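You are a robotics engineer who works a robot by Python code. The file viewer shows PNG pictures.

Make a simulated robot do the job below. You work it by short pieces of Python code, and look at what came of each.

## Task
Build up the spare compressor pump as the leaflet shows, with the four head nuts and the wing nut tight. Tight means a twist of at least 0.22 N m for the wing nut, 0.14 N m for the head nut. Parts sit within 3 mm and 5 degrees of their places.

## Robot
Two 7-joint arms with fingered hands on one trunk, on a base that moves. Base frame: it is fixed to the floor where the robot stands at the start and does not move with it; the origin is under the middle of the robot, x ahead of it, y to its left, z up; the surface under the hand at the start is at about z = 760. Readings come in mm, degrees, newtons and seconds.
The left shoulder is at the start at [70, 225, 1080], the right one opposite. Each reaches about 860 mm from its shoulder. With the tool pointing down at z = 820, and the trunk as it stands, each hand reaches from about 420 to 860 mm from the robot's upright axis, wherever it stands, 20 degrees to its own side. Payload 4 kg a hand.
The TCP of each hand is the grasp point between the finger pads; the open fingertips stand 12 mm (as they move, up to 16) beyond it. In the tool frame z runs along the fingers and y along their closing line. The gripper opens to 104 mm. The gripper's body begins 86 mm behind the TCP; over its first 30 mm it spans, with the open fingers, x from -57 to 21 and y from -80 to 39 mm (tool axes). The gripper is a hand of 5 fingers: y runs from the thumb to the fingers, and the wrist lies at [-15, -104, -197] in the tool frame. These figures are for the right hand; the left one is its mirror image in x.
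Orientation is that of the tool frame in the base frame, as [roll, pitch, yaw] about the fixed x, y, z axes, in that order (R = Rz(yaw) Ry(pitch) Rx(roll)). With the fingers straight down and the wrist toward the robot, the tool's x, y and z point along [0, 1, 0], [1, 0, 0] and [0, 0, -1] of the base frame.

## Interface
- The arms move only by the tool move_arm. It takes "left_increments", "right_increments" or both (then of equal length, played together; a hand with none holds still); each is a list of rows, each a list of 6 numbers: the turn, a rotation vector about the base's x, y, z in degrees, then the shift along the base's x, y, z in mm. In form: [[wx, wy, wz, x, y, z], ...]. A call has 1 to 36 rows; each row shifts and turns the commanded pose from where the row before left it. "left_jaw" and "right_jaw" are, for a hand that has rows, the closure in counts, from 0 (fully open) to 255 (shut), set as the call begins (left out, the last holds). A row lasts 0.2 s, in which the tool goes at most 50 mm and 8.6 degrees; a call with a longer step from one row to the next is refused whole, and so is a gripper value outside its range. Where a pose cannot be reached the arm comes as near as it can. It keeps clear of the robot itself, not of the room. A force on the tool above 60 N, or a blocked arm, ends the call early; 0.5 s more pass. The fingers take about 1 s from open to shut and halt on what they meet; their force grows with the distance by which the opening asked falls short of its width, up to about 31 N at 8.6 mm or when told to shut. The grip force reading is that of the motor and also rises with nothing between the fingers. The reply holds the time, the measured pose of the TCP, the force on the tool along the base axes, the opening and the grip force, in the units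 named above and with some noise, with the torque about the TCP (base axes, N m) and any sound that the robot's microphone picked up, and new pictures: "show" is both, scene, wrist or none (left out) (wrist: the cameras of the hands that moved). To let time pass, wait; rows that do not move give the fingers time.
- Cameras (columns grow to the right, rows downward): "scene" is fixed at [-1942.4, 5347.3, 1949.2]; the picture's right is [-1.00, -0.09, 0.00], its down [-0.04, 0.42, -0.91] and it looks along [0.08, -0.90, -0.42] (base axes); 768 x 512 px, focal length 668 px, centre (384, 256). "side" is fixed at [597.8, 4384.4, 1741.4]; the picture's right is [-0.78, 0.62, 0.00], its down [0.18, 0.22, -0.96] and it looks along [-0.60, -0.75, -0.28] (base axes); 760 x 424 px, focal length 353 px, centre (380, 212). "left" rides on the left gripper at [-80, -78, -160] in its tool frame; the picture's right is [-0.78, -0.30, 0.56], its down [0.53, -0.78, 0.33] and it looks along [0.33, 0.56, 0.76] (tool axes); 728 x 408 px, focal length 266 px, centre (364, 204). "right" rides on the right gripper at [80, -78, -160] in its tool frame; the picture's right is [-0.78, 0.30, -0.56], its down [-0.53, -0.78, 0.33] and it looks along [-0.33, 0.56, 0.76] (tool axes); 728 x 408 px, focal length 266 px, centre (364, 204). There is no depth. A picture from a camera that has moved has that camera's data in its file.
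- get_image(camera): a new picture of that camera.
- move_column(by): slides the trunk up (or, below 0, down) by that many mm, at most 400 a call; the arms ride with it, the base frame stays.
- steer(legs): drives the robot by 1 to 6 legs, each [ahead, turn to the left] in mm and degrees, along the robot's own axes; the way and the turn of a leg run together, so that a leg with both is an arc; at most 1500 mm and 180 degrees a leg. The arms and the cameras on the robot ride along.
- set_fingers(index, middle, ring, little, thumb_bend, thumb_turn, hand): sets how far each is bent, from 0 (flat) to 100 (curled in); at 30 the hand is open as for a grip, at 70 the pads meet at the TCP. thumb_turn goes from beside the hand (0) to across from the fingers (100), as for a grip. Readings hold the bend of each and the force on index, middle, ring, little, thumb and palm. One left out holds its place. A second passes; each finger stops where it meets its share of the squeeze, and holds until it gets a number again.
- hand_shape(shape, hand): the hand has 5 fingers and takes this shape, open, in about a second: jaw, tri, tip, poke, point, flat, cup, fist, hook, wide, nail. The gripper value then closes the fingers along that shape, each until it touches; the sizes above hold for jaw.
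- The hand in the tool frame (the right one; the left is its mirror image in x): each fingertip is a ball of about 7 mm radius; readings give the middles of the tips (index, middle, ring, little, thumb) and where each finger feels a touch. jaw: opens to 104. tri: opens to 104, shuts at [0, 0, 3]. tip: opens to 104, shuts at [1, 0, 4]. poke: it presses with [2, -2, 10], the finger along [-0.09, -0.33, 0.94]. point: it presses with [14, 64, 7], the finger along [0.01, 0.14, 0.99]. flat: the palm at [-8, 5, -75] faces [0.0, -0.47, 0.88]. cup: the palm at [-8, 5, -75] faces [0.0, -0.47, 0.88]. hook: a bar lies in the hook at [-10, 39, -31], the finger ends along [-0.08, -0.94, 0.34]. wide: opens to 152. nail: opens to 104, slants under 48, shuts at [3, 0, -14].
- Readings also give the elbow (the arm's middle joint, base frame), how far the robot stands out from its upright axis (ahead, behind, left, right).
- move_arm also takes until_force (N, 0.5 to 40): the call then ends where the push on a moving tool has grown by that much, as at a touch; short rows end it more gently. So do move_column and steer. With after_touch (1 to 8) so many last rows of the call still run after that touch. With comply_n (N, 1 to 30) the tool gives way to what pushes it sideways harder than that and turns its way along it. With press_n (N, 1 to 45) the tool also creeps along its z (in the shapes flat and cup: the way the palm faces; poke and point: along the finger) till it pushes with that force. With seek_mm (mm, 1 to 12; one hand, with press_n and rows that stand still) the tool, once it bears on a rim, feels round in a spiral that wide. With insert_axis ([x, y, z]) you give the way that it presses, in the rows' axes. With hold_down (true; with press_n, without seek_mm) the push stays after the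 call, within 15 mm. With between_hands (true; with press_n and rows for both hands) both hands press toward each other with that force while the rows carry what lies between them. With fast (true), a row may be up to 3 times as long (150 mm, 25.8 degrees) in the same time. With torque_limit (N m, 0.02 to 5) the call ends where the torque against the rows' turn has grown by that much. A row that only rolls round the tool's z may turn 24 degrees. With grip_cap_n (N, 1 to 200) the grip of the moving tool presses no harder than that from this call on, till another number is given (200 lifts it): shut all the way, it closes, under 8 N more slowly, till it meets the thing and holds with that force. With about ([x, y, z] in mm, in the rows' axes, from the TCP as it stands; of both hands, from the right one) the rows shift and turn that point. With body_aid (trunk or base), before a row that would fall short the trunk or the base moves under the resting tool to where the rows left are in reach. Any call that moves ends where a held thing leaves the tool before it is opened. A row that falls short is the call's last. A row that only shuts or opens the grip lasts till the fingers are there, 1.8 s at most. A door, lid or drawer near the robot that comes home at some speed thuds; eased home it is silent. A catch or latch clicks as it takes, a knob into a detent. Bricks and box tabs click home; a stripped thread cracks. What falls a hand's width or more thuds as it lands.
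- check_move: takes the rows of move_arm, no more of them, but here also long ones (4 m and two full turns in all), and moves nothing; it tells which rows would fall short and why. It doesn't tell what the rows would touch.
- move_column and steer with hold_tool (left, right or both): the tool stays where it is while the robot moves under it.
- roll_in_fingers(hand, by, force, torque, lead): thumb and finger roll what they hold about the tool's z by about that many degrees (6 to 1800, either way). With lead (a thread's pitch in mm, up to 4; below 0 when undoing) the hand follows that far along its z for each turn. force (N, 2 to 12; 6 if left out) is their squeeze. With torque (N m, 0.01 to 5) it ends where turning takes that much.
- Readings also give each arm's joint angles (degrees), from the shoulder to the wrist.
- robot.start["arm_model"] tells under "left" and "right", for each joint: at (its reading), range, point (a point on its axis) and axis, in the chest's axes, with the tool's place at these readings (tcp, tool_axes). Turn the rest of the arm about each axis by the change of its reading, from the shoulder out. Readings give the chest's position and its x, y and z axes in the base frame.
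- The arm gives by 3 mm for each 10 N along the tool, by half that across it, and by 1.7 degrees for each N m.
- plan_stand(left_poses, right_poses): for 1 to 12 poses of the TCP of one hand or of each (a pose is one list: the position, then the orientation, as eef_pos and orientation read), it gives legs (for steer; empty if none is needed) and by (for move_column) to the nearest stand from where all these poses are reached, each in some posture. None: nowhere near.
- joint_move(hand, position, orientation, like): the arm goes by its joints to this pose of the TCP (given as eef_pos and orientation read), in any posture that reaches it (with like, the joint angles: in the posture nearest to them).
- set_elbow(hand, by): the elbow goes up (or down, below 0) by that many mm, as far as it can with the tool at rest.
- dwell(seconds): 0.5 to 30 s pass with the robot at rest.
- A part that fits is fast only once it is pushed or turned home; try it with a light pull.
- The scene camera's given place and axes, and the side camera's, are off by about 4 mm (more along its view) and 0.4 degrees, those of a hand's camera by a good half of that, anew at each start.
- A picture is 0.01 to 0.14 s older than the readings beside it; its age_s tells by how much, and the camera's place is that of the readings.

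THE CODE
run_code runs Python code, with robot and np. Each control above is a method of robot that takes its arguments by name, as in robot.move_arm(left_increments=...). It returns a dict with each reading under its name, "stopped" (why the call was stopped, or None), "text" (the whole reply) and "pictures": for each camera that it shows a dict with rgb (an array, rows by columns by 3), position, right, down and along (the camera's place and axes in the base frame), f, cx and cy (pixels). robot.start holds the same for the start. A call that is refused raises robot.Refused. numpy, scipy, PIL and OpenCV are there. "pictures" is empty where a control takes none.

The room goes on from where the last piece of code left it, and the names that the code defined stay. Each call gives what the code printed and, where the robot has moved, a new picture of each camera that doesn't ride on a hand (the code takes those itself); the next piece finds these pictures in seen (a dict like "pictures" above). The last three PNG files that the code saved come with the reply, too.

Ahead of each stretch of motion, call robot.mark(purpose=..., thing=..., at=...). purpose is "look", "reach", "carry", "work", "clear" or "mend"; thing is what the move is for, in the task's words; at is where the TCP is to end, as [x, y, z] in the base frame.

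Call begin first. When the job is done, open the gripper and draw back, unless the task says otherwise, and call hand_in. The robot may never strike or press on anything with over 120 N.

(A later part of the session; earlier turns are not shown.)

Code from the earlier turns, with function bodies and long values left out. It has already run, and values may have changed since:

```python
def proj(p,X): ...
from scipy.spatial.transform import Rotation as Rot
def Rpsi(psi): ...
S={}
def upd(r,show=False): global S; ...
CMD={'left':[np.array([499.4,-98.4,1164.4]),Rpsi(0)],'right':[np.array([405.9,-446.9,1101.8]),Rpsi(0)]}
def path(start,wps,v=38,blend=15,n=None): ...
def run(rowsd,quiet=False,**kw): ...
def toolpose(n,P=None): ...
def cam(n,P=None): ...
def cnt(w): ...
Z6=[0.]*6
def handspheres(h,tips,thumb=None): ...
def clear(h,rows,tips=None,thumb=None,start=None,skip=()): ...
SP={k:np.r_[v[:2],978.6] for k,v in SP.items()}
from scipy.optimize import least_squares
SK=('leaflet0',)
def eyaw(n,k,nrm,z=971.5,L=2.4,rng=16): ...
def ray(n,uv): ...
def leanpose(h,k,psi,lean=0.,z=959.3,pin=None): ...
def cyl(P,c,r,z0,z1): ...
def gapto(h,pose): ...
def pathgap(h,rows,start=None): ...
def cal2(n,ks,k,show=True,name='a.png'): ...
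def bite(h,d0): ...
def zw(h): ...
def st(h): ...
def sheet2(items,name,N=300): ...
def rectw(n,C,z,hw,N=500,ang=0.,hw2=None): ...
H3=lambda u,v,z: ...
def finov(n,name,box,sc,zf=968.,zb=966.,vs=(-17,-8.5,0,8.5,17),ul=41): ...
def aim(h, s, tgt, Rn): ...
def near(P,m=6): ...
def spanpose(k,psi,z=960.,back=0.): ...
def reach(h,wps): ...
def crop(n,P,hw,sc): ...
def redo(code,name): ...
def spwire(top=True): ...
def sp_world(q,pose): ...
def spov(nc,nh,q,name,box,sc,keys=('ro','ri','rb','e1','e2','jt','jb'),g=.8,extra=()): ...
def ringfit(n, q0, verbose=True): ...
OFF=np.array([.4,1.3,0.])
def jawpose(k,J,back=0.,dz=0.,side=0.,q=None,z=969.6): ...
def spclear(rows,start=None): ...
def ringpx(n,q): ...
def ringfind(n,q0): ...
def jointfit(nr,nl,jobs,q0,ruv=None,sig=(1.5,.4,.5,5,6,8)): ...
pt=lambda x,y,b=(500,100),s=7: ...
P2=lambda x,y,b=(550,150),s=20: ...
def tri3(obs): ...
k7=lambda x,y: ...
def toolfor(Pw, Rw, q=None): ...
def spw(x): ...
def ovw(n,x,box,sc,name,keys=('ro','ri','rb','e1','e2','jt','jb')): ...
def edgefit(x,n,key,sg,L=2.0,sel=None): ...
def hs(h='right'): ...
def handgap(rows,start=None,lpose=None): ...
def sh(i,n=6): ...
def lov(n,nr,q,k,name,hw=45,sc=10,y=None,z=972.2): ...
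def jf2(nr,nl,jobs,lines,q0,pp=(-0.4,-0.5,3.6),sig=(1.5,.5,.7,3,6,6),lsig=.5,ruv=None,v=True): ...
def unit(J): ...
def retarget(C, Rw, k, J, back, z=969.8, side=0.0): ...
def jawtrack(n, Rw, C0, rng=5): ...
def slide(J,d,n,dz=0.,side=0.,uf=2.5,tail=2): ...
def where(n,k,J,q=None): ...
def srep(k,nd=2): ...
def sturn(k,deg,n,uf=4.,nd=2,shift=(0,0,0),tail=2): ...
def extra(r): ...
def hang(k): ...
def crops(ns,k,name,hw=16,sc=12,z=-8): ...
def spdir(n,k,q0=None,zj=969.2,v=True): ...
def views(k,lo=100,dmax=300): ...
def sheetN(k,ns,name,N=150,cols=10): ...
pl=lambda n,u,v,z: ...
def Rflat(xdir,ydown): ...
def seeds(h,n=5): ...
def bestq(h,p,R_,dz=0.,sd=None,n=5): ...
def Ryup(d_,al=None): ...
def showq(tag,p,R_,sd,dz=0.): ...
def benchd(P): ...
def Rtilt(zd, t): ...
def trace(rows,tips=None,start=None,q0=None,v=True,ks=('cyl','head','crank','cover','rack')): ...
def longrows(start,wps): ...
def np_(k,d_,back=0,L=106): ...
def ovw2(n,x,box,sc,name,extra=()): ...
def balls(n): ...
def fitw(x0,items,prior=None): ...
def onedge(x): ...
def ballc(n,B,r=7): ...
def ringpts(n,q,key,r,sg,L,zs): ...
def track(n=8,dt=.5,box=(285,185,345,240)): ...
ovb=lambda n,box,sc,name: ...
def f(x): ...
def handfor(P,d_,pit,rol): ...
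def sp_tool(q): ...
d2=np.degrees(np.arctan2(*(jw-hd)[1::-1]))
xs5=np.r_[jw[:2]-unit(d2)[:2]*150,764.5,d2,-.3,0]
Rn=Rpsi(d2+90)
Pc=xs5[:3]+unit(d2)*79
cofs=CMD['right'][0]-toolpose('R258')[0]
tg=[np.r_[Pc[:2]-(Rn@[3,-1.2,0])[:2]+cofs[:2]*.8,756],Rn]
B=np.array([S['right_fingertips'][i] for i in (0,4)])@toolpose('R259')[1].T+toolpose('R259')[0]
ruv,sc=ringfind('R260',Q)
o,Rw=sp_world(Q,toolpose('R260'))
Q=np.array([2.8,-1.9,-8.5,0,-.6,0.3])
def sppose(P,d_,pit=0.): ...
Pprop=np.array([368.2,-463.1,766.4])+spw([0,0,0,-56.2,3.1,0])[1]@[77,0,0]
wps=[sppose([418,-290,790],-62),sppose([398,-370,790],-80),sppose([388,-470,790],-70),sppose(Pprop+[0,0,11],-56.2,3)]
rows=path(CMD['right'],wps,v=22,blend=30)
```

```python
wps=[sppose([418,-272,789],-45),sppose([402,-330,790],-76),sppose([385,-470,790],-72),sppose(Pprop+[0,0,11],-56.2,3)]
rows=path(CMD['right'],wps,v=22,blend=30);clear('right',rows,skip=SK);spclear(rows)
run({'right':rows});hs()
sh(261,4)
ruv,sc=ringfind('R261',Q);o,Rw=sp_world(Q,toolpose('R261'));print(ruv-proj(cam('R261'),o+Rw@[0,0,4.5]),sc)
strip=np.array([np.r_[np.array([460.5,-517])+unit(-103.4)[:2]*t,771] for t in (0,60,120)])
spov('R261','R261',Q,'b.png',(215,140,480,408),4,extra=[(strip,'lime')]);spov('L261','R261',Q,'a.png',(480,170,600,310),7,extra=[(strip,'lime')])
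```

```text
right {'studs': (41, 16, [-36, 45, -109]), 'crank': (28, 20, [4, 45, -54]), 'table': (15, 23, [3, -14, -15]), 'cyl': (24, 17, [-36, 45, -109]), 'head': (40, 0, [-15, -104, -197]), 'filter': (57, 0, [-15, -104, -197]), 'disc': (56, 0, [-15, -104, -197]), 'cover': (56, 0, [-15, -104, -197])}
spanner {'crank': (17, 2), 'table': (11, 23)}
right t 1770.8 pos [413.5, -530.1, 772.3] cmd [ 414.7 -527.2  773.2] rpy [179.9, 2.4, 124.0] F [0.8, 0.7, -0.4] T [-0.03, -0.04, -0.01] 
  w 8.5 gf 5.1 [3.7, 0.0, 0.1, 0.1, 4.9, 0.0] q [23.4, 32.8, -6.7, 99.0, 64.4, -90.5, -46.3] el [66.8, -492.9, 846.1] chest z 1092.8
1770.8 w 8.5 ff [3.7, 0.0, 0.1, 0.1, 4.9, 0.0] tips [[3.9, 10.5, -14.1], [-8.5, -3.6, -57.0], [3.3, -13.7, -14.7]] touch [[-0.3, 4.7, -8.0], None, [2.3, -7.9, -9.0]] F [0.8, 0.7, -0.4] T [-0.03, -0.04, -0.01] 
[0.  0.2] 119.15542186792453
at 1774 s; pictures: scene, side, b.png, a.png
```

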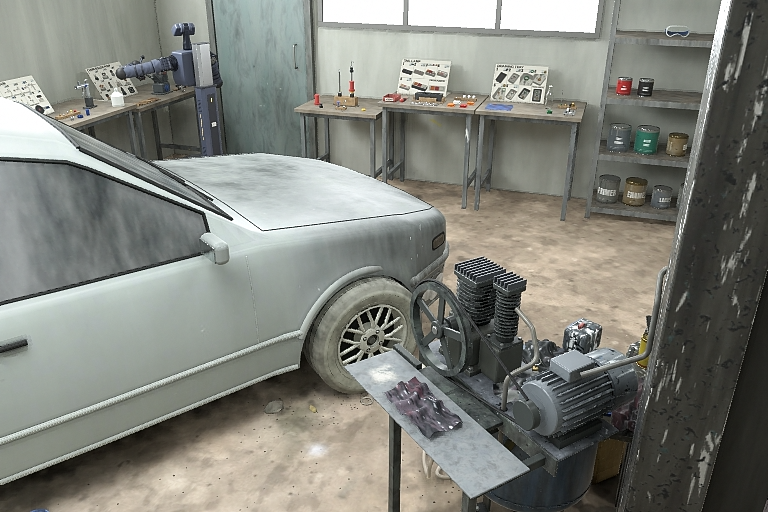

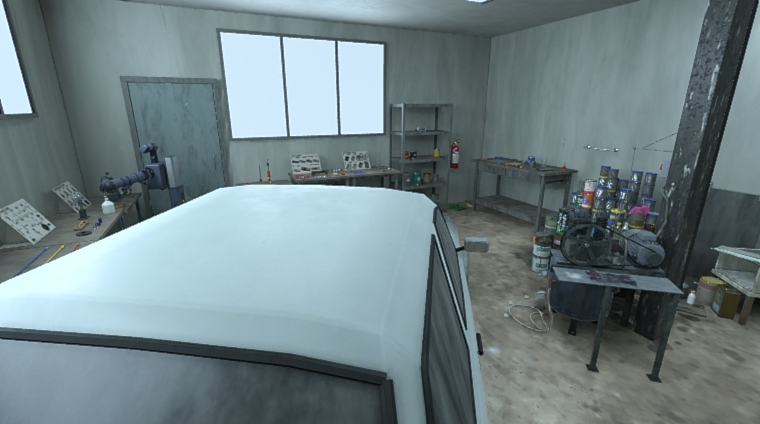

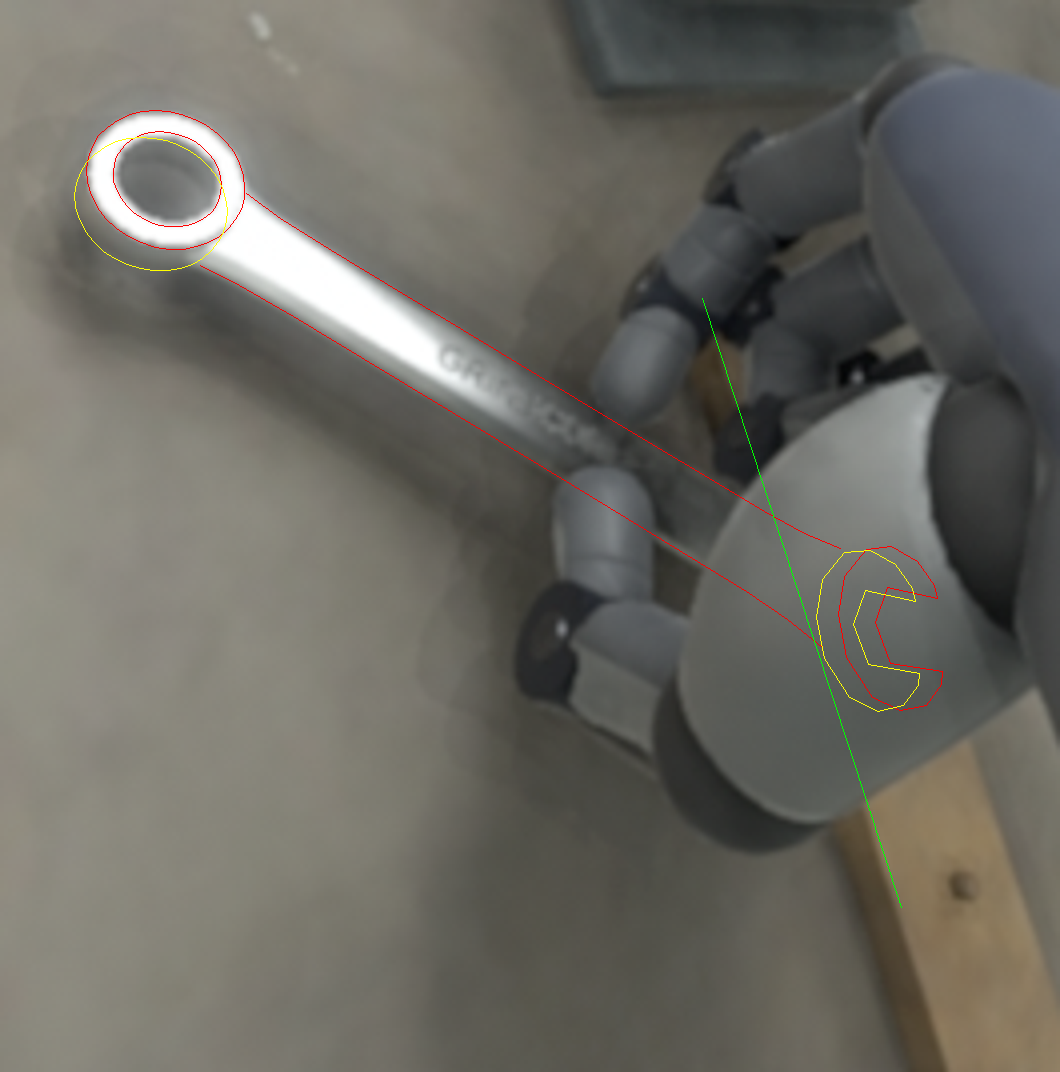

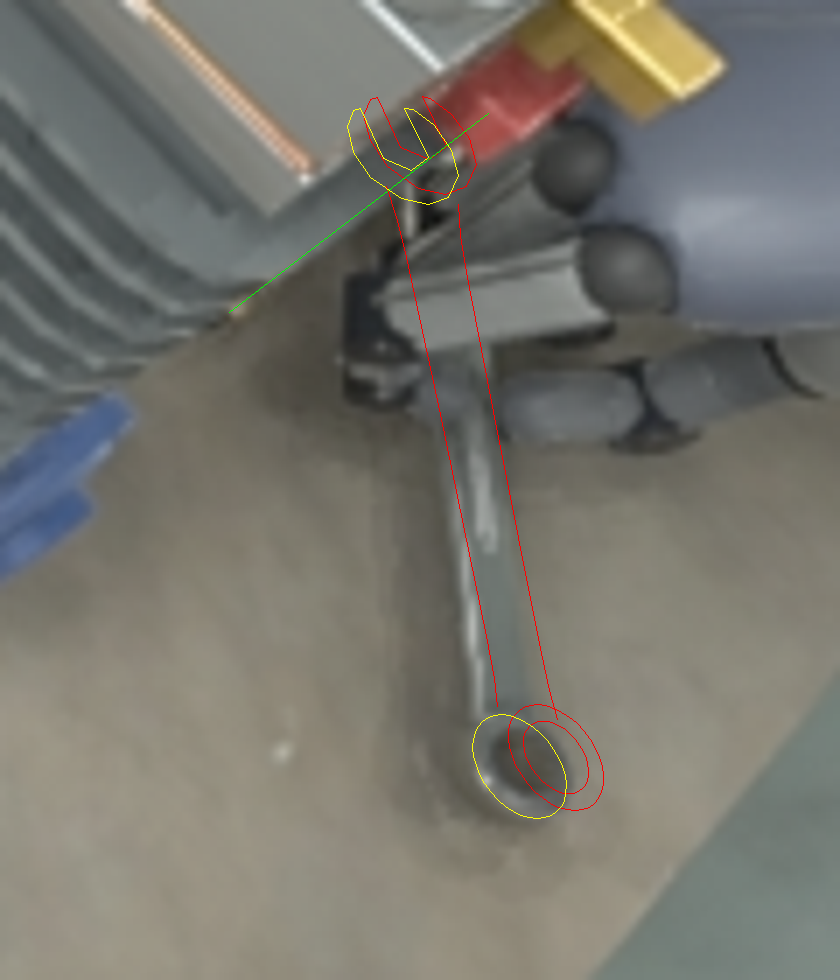

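```python
run({'right':[[0,0,0,0,.8,-3],[0,0,0,0,.8,-3],[0,0,0,0,0,-2.5],[0,0,0,0,0,-1.6],Z6]},quiet=True);hs()
robot.mark(purpose='clear',thing='spanner',at=[413.,-528.,790.])
run({'right':[Z6]*3+[[0,0,0,0,0,z] for z in (4,8,9,6)]},right_jaw=cnt(27),grip_cap_n=200,quiet=True);hs()
upd(robot.hand_shape(shape='tri',hand='right'))
sh(262,6)
x=np.array([368.2,-463.1,766.5,-56.2,3.1,3])
for it in range(4):
    obs=edgefit(x,'R262','ro',-1,L=3 if it==0 else 2)+edgefit(x,'R262','ri',1,L=3 if it==0 else 2)
    def f(y):
        o,Rw=spw(y[:6]);r={'ro':y[6],'ri':y[7]}
        return np.r_[[(proj(cam(n),Rw@(P*r[k]+[0,0,4.5])+o)-u)@d/.3 for n,P,k,u,d in obs],(y[2]-766.3)/.5,(y[3]+56.2)/.1,(y[4]-3.1)/1,(y[6]-10.5)/.5,(y[7]-7.2)/.5]
    s=least_squares(f,np.r_[x,10.5,7.2],loss='soft_l1');x=s.x[:6]
print(np.round(s.x,1),len(obs));xs=x.copy()
ovw2('L262',x,(515,190,575,300),8,'a.png');ovw2('R262',x,(215,170,395,300),6,'b.png')
```

```text
1776.9 w 8.4 ff [4.0, 0.0, 0.0, 0.0, 5.7, 0.0] tips [[3.9, 10.5, -14.1], [-8.5, -3.6, -57.0], [3.3, -13.7, -14.7]] touch [[0.5, 4.6, -7.5], None, [0.7, -7.5, -9.1]] F [-0.5, 0.8, -0.4] T [0.03, -0.01, 0.02] 
1780.0 w 27.3 ff [0.0, 0.0, 0.0, 0.1, 0.1, 0.0] tips [[2.2, 21.3, -13.9], [-8.6, -4.0, -47.1], [3.0, -20.6, -14.3]] touch None F [0.0, 0.1, 0.4] T [-0.04, 0.04, -0.01] 
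[ 373.1 -457.6  766.3  -56.2    2.6   43.9   10.5    6.9] 26
at 1786 s; pictures: scene, side, a.png, b.png
```

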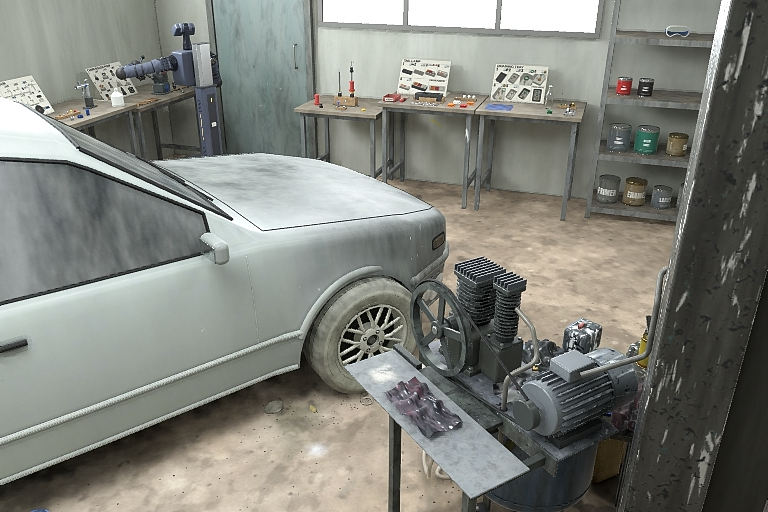

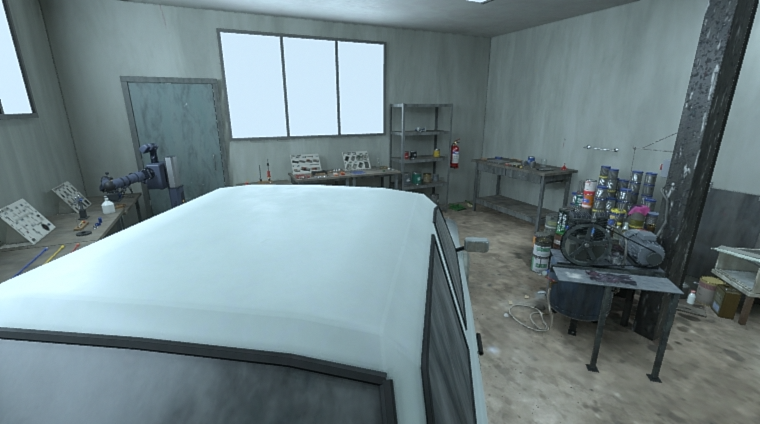

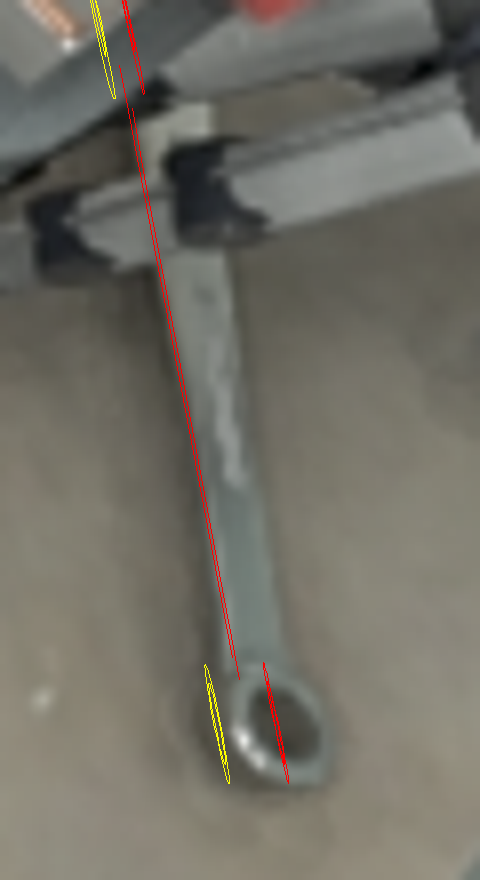

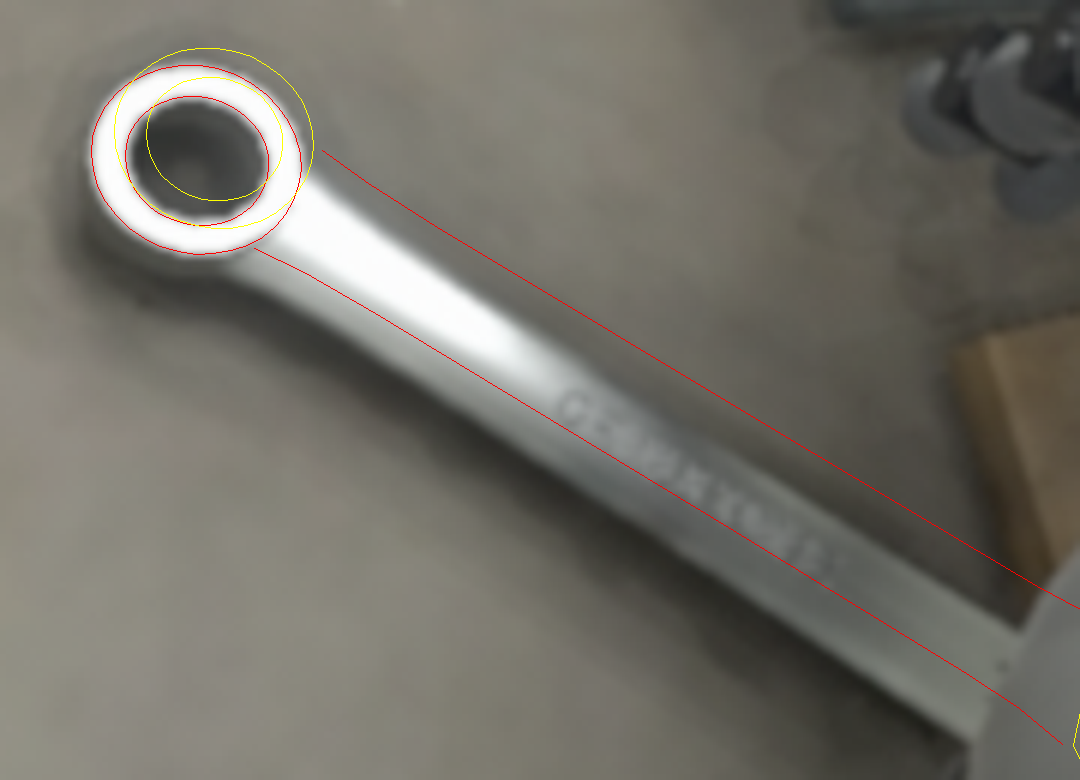

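```python
x=np.array([370.5,-459.5,766.2,-57.5,3.1,2]);mid_uv=np.array([215,170])+np.array([994,683])/6
for it in range(4):
    obs=edgefit(x,'R262','ro',-1,L=3 if it==0 else 2)+edgefit(x,'R262','ri',1,L=3 if it==0 else 2)
    def f(y):
        o,Rw=spw(y[:6]);r={'ro':y[6],'ri':y[7]};a,b=proj(cam('R262'),[o+Rw@[60,0,0],o+Rw@[130,0,0]]);dd_=(b-a)/np.linalg.norm(b-a)
        return np.r_[[(proj(cam(n),Rw@(P*r[k]+[0,0,4.5])+o)-u)@d/.3 for n,P,k,u,d in obs],(y[2]-766.2)/.4,((mid_uv-a)@[dd_[1],-dd_[0]])/.3,(y[4]-3.1)/.3,y[5]/4,(y[6]-10.5)/.5,(y[7]-7.2)/.5]
    s=least_squares(f,np.r_[x,10.5,7.2]);x=s.x[:6]
print(np.round(s.x,1),len(obs));xs=x.copy()
ovw2('L262',x,(515,190,575,300),8,'a.png');ovw2('R262',x,(215,170,395,300),6,'b.png');print(CMD['right'][0],toolpose('R262')[0],S['right_eef_pos'])
```

```text
[ 370.6 -459.4  766.2  -58.3    3.1    2.9   10.5    6.9] 26
[ 414.7 -525.6  790.1] [ 415.4 -527.6  788.4] [415.4, -527.0, 788.9]
at 1786 s; pictures: a.png, b.png
```

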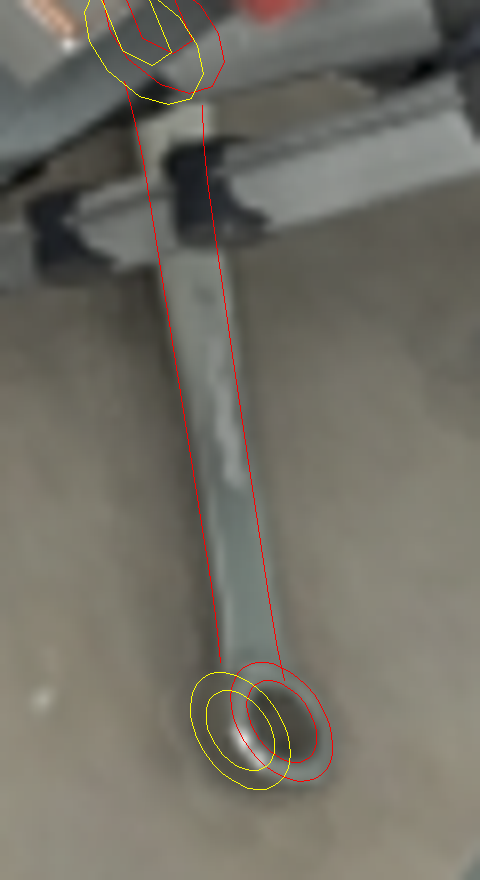

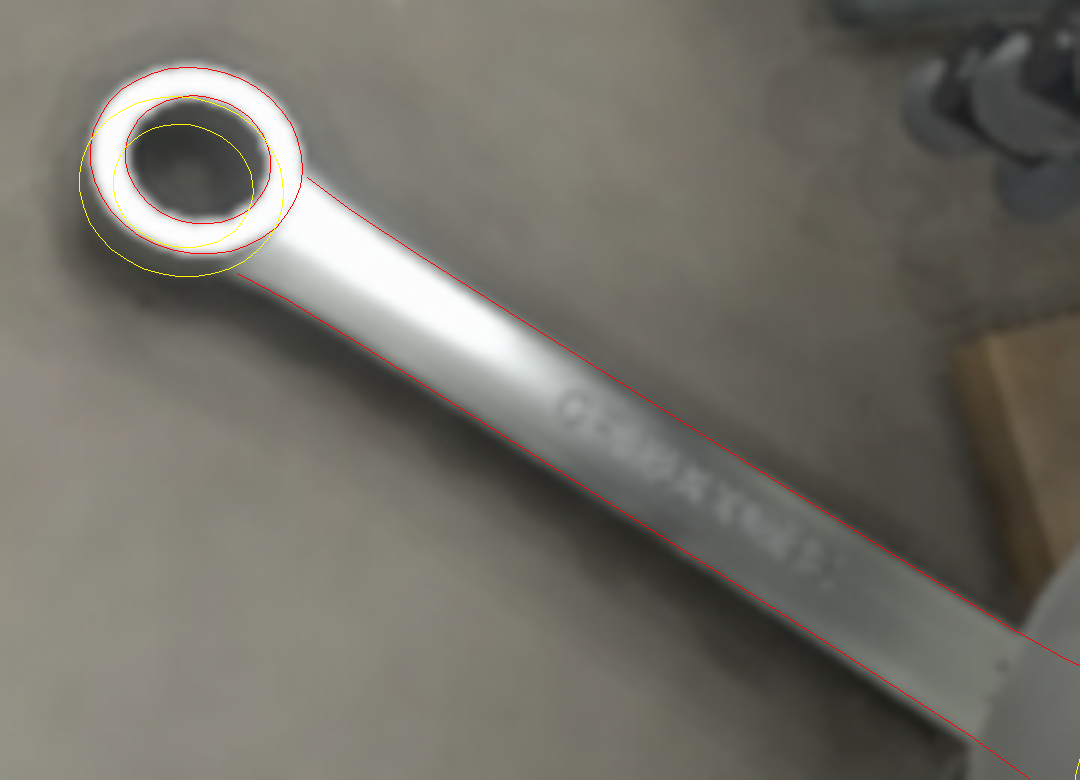

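```python
PIN=np.array([78.,0,0]);Q=np.array([0.,-0.5,3.5,2.,0,0.])
o,Rw=spw(xs);tg=toolfor(o+Rw@PIN,Rw);tg[0]=tg[0]+[-.3,1.7,0];tg[0][2]=775.2;print(tg[0],Rot.from_matrix(tg[1]).as_euler('xyz',degrees=True))
robot.mark(purpose='reach',thing='spanner',at=[float(v) for v in tg[0]])
rows=path(CMD['right'],[[np.r_[tg[0][:2],786],tg[1]]],n=3)+[[0,0,0,0,0,z] for z in (-2.5,-3.5,-3,-1.8)]
run({'right':rows+[Z6]},right_jaw=cnt(21),grip_cap_n=200);hs()
for i in range(6):
    if max(S['right_finger forces'][:5])>.35 or S['right_eef_pos'][2]<771.8: break
    run({'right':[[0,0,0,0,0,-.8],Z6]},quiet=True);print(S['right_eef_pos'],end=' ');hs()
sh(263,6);B=balls('R263');print(np.round(B,1),'s,v',np.round([[(b-xs[:3])@unit(xs[3]),(b-xs[:3])@unit(xs[3]+90)] for b in B],1))
ovw2('R263',xs,(215,160,415,310),6,'b.png')
```

```text
[ 411.3 -523.8  775.2] [175.1   3.1 121.7]
right t 1788.3 pos [411.6, -525.8, 773.5] cmd [ 411.3 -523.8  775.2] rpy [175.4, 3.2, 121.8] F [-0.1, -0.4, 0.9] T [0.02, 0.05, 0.0] 
  w 21.2 gf 0.0 [0.1, 0.0, 0.0, 0.0, 1.2, 0.0] q [19.5, 32.7, -3.2, 101.5, 66.2, -86.9, -46.5] el [48.1, -483.6, 835.5] chest z 1092.8
1788.3 w 21.2 ff [0.1, 0.0, 0.0, 0.0, 1.2, 0.0] tips [[7.1, 18.6, 4.0], [-8.7, 18.2, 4.5], [-0.3, -19.1, 2.9]] touch [None, None, [3.9, -21.9, 11.5]] F [-0.1, -0.4, 0.9] T [0.02, 0.05, 0.0] 
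[[ 424.1 -510.9  770.6]
 [ 432.1 -524.5  771. ]
 [ 396.1 -537.2  769.1]] s,v [[ 71.9  18.4]
 [ 87.7  18.1]
 [ 79.5 -19.2]]
at 1793 s; pictures: scene, side, b.png
```

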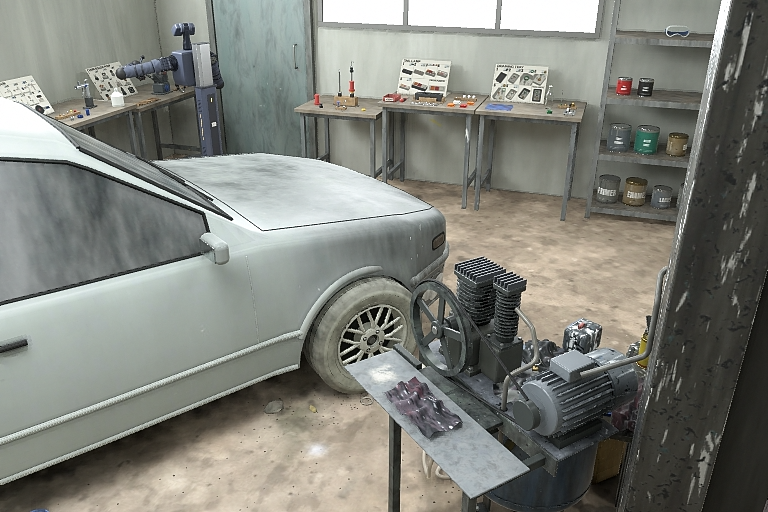

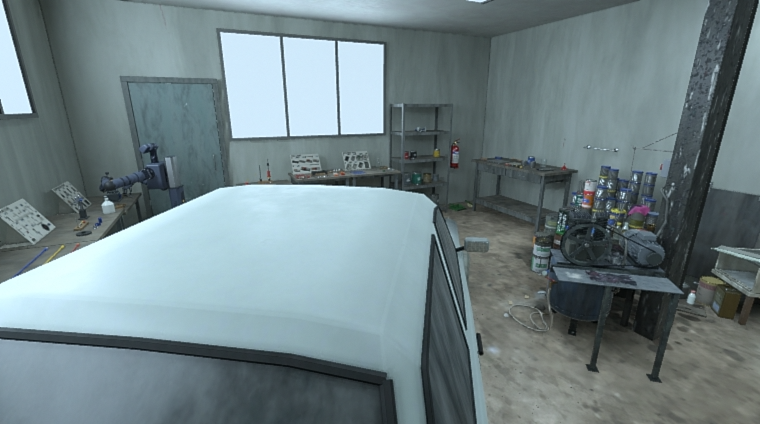

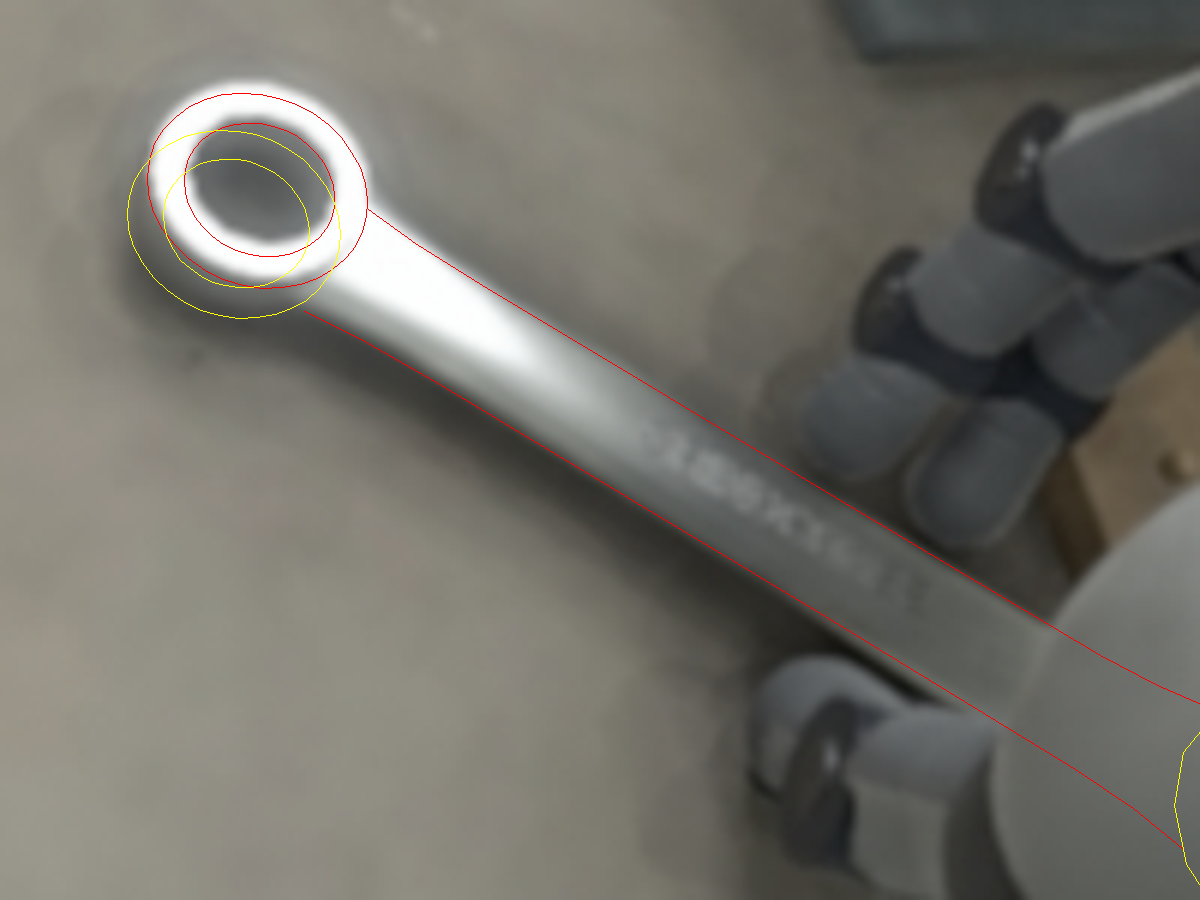

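```python
run({'right':[[0,0,0,0,0,-.5]]+[Z6]*5},right_jaw=255,grip_cap_n=7,quiet=True);print(S['right_eef_pos']);hs()
run({'right':[Z6]*2},quiet=True,right_jaw=255,grip_cap_n=12);hs()
robot.mark(purpose='carry',thing='spanner',at=[435.,-320.,974.])
run({'right':[[0,0,0,0,0,z] for z in (2,4,6,6,5,3)]},quiet=True);hs()
sh(264,6);Q=np.array([-1.,-.5,3.5,1,0,0]);q=ringfit('R264',Q)
spov('R264','R264',q,'b.png',(215,160,415,310),6);spov('L264','R264',q,'a.png',(515,180,615,300),8)
```

```text
[411.3, -526.0, 773.2]
1796.9 w 7.6 ff [4.3, 3.0, 0.0, 0.0, 8.7, 0.0] tips [[8.3, 10.6, 4.5], [-9.0, 12.4, 4.7], [-0.2, -12.8, 2.7]] touch [[9.8, 6.2, 4.4], [-8.8, 6.2, 3.3], [-0.6, -7.7, 3.3]] F [-0.54, -0.27, 1.68] T [-0.02, 0.01, -0.04] 
1797.7 w 7.2 ff [6.4, 5.3, 0.1, 0.0, 13.5, 0.0] tips [[9.2, 10.7, 4.3], [-8.8, 10.2, 4.0], [-0.2, -12.8, 2.7]] touch [[8.2, 5.2, 3.8], [-9.3, 5.5, 3.7], [0.2, -8.5, 5.8]] F [-0.41, -0.69, 1.82] T [-0.01, 0.07, 0.01] 
1799.4 w 6.4 ff [6.8, 5.5, 0.1, 0.0, 12.1, 0.0] tips [[9.2, 10.7, 4.3], [-8.8, 10.2, 4.0], [-0.4, -11.5, 2.7]] touch [[9.1, 6.3, 4.1], [-9.3, 5.6, 4.2], [0.5, -6.6, 4.2]] F [1.0, -0.4, -0.6] T [0.0, 0.01, -0.02] 
R264 q [ 1.1 -0.5  3.6  1.4  0.3  0.8] 65 rms 0.28
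at 1804 s; pictures: scene, side, b.png, a.png
```

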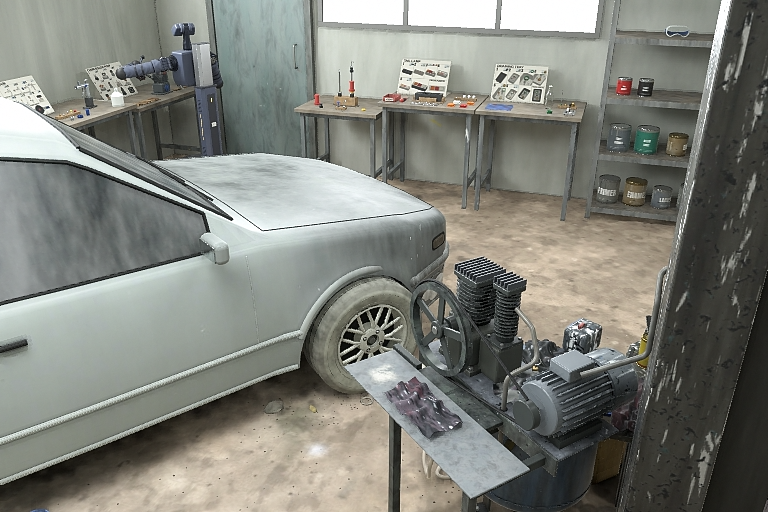

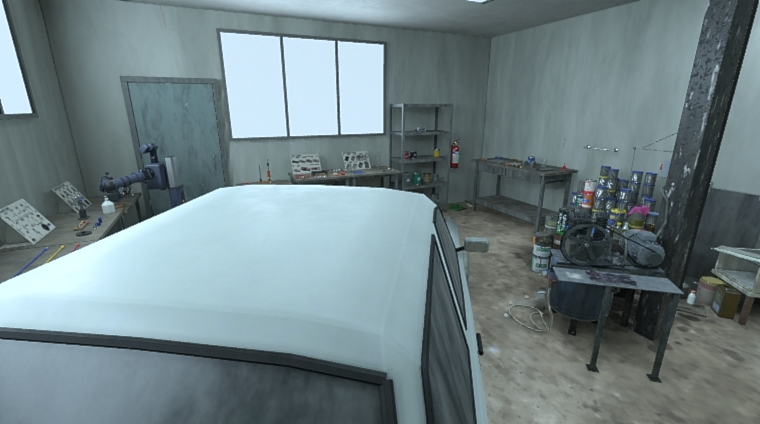

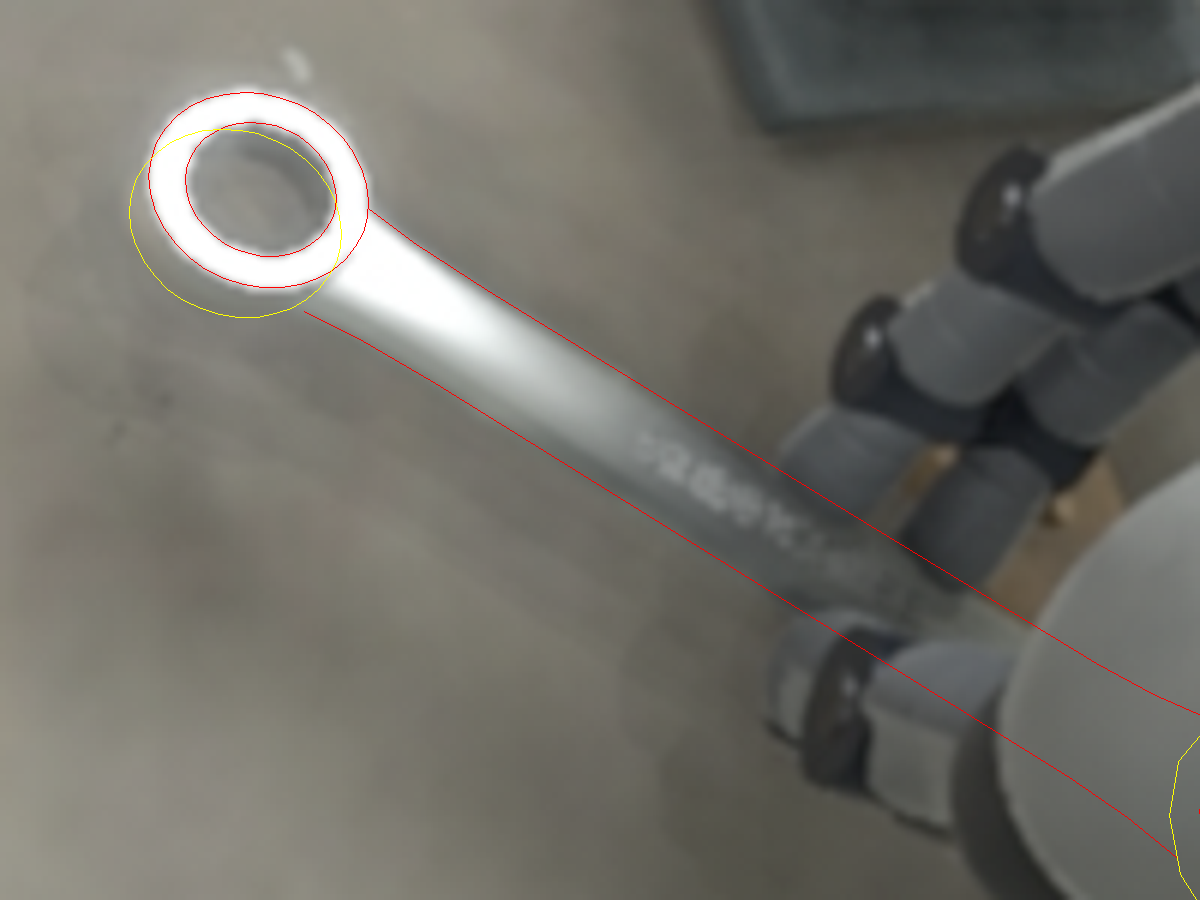

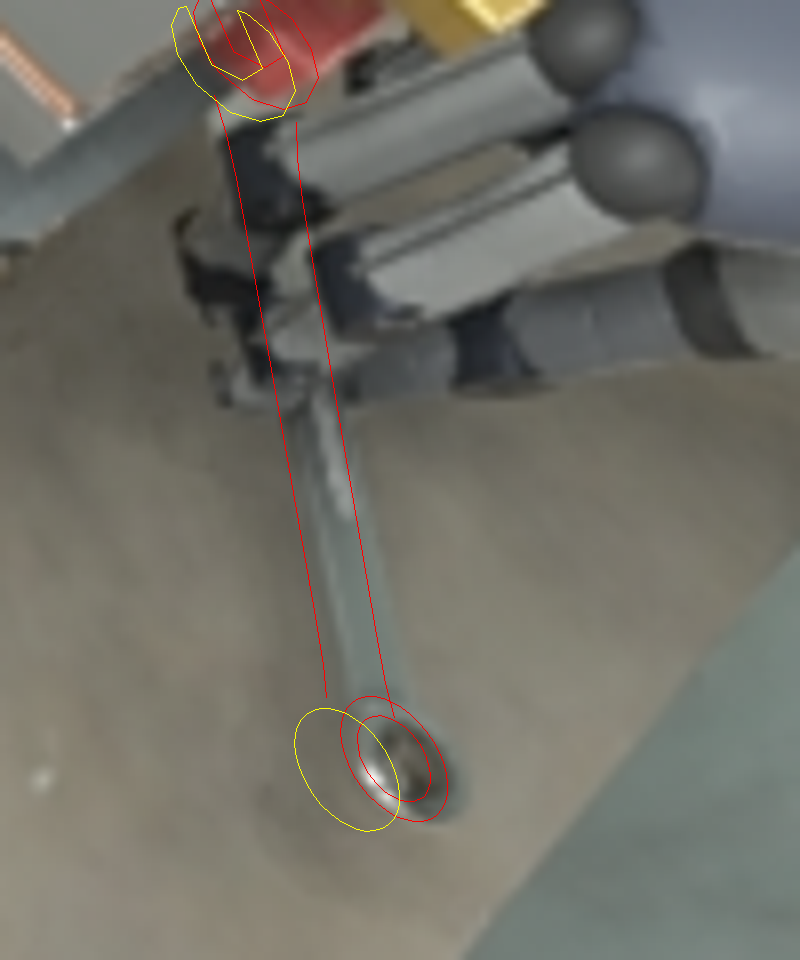

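```python
Q=np.array([1.1,-.5,3.4,1.4,2.3,-.2])
spov('R264','R264',Q,'b.png',(215,160,415,310),4);spov('L264','R264',Q,'a.png',(515,180,615,300),6)
for n in ('L228','L246','L257','L264'): print(n,'FL',np.round(eyaw(n,'FL',69),1),'NL',np.round(eyaw(n,'NL',68),1))
for J in (-21,-26,-35,-50):
    P=jawpose('FL',J,z=971);print(J,np.round(P[0]));clear('right',[Z6],start=P,skip=SK);handgap([Z6],P)
    H=handspheres('right',S['right_fingertips']);Pw=H[:,:3]@P[1].T+P[0];dN=np.hypot(np.maximum(np.linalg.norm(Pw[:,:2]-SP['NL'][:2]-OFF[:2],axis=1)-7.5,0),np.maximum(Pw[:,2]-978.6,0))-H[:,3];print('  NL gap %.1f'%dN.min(),H[dN.argmin()])
```

```text
L228 FL [64.8  5.3  0. ] NL [71.8  5.4  0. ]
L246 FL [65.3  5.4  0. ] NL [67.3  5.3  0.1]
L257 FL [65.2  5.4  0. ] NL [67.2  5.3  0.1]
L264 FL [65.1  5.3  0. ] NL [68.   5.1  0. ]
-21 [ 527. -342.  974.]
right {'studs': (4, 0, [0, -12, 3]), 'cyl': (30, 0, [0, -12, 3]), 'head': (-1, 0, [0, -12, 3]), 'filter': (18, 0, [2, -18, -41]), 'cstud': (36, 0, [-37, -5, -71]), 'disc': (25, 0, [0, -13, -8]), 'cover': (16, 0, [2, -18, -41])}
hands (99, 0, [-3.0, -42.0, -42.0], [9.0, 45.0, -36.0])
  NL gap -0.4 [  0.3 -13.2  -8.3  11. ]
-26 [ 531. -337.  974.]
right {'studs': (10, 0, [0, -13, -8]), 'cyl': (31, 0, [0, -12, 3]), 'head': (4, 0, [0, -12, 3]), 'filter': (23, 0, [2, -18, -41]), 'cstud': (39, 0, [-15, -50, -130]), 'disc': (30, 0, [0, -13, -8]), 'cover': (20, 0, [2, -18, -41])}
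hands (96, 0, [-3.0, -42.0, -42.0], [9.0, 45.0, -36.0])
  NL gap 4.9 [  0.3 -13.2  -8.3  11. ]
-35 [ 540. -329.  974.]
right {'studs': (20, 0, [0, -13, -8]), 'cyl': (34, 0, [0, -12, 3]), 'head': (14, 0, [0, -12, 3]), 'filter': (30, 0, [2, -18, -41]), 'cstud': (43, 0, [-15, -50, -130]), 'disc': (37, 0, [0, -13, -8]), 'cover': (27, 0, [2, -18, -41])}
hands (91, 0, [-0.0, 22.0, -80.0], [9.0, 45.0, -36.0])
  NL gap 15.0 [  0.3 -13.2  -8.3  11. ]
-50 [ 555. -319.  974.]
right {'studs': (37, 0, [0, -13, -8]), 'cyl': (41, 0, [0, -12, 3]), 'head': (29, 0, [0, -12, 3]), 'filter': (39, 0, [-37, -5, -71]), 'cstud': (51, 0, [-15, -50, -130]), 'disc': (48, 0, [0, -13, -8]), 'cover': (35, 0, [-37, -5, -71])}
hands (78, 0, [-6.0, 39.0, -63.0], [9.0, 45.0, -36.0])
  NL gap 32.0 [  0.3 -13.2  -8.3  11. ]
at 1804 s; pictures: b.png, a.png
```

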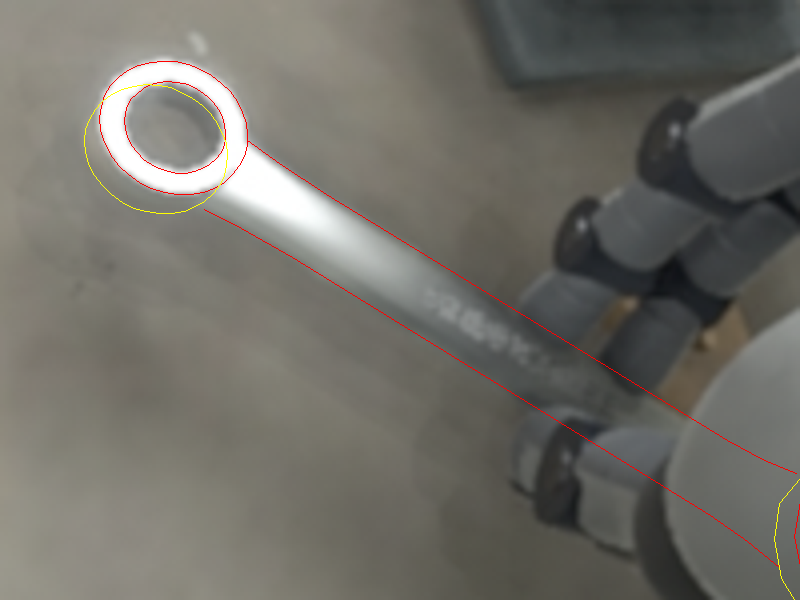

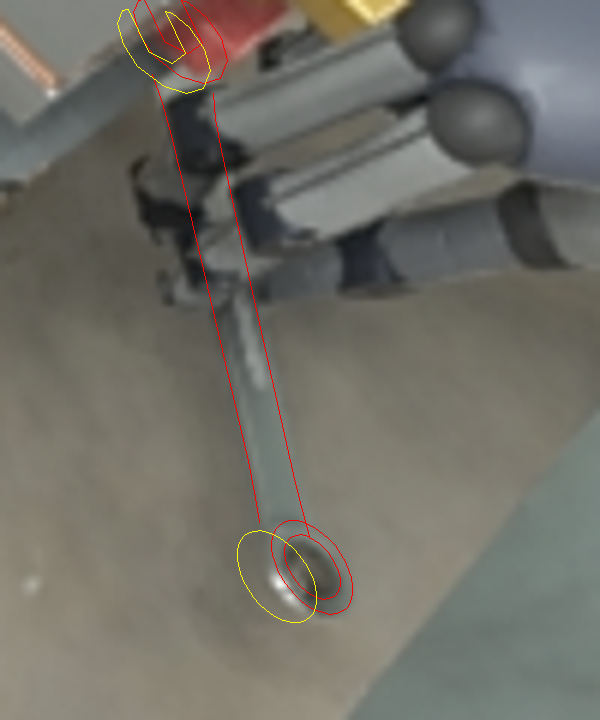

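```python
def sight(cpos,P,pose):
    H=handspheres('right',S['right_fingertips']);Pw=H[:,:3]@pose[1].T+pose[0];d=P-cpos;L=np.linalg.norm(d);d/=L;t=np.clip((Pw-cpos)@d,0,L)
    g=np.linalg.norm(Pw-cpos-t[:,None]*d,axis=1)-H[:,3];return round(g.min()),np.round(H[g.argmin()])
for b in (27,16,0): print(b,sight(cam('L264')['position'],SP['FL']-[0,0,8],jawpose('FL',-25,back=b,z=971)))
for J in (-35,-45): print(J,sight(cam('L264')['position'],SP['FL']-[0,0,8],jawpose('FL',J,z=971)))
pre=jawpose('FL',-25,back=25,z=972.5)
wps=[[np.array([385,-490,885.]),Rpsi(36)],[np.array([400,-350,1000.]),Rpsi(46)],[np.array([470,-300,990.]),pre[1]],pre]
rows=path(CMD['right'],wps,v=28,blend=35);print(len(rows));clear('right',rows,skip=SK);spclear(rows);handgap(rows)
print(robot.check_move(right_increments=rows+longrows(pre,[jawpose('FL',-25),jawpose('FL',-55)]))['text'][:400])
```

```text
27 (25, array([ -9.,  45., -36.,  10.]))
16 (16, array([ -9.,  45., -36.,  10.]))
0 (1, array([ -9.,  45., -36.,  10.]))
-35 (-7, array([ -9.,  45., -36.,  10.]))
-45 (-5, array([  9.,  41., -45.,  10.]))
16
right {'studs': (24, 15, [0, -12, 3]), 'crank': (37, 1, [9, 45, -36]), 'table': (29, 0, [0, -12, 3]), 'cyl': (34, 15, [0, -12, 3]), 'head': (14, 15, [0, -12, 3]), 'filter': (38, 15, [-37, -5, -71]), 'cstud': (50, 15, [-37, -5, -71]), 'disc': (48, 15, [0, -13, -8]), 'cover': (34, 15, [-37, -5, -71])}
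spanner {'studs': (1, 13), 'table': (34, 0), 'cyl': (31, 8), 'head': (3, 14), 'filter': (4, 14), 'cstud': (25, 15), 'disc': (2, 14), 'cover': (13, 13)}
hands (91, 15, [-3.0, -42.0, -42.0], [9.0, 45.0, -36.0])
every row is in reach
right fingertips at the last pose, as now bent (base frame): [[569.0, -307.0, 967.0], [575.0, -325.0, 968.0], [563.0, -342.0, 1038.0], [566.0, -353.0, 1044.0], [550.0, -324.0, 968.0]]
at 1806 s; pictures: scene, side
```

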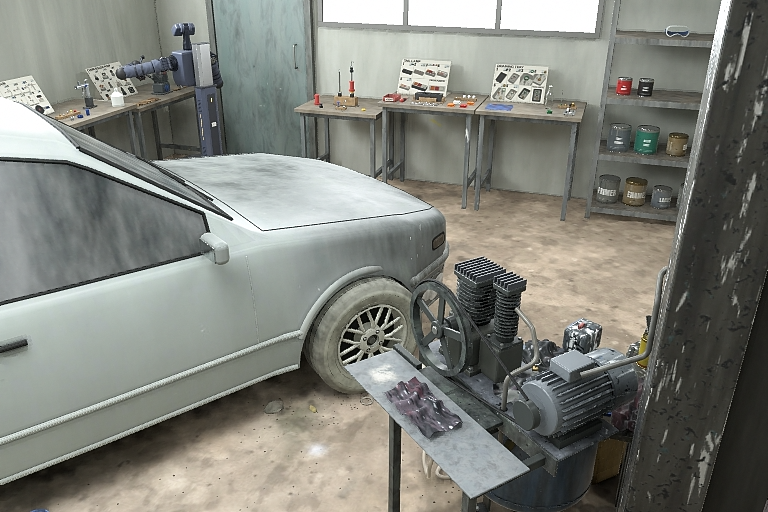

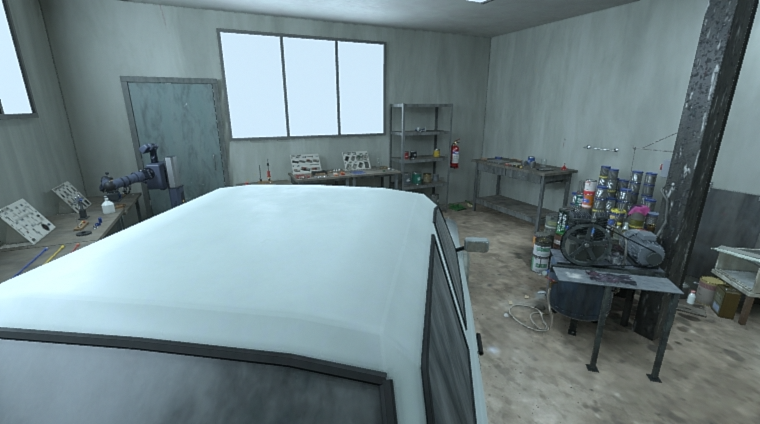

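```python
pre=jawpose('FL',-25,back=24,side=13,z=972.)
wps=[[np.array([385,-490,885.]),Rpsi(36)],[np.array([395,-345,985.]),Rpsi(46)],[np.array([465,-285,979.]),pre[1]],pre]
rows=path(CMD['right'],wps,v=26,blend=30);print(len(rows));clear('right',rows,skip=SK);spclear(rows);handgap(rows)
print(robot.check_move(right_increments=rows)['text'][:100])
```

```text
18
right {'studs': (32, 17, [0, -12, 3]), 'crank': (37, 1, [9, 45, -36]), 'table': (28, 0, [0, -12, 3]), 'cyl': (37, 17, [0, -12, 3]), 'head': (23, 17, [0, -12, 3]), 'filter': (45, 17, [-37, -5, -71]), 'cstud': (56, 17, [-15, -50, -130]), 'disc': (55, 17, [0, -13, -8]), 'cover': (41, 17, [-37, -5, -71])}
spanner {'studs': (6, 14), 'table': (33, 0), 'cyl': (31, 8), 'head': (3, 17), 'filter': (15, 17), 'cstud': (38, 17), 'disc': (13, 17), 'cover': (24, 17)}
hands (79, 16, [-3.0, -42.0, -42.0], [9.0, 45.0, -36.0])
every row is in reach
right fingertips at the last pose, as now bent (base frame): [[515.0, -304.0,
at 1808 s; pictures: scene, side
```

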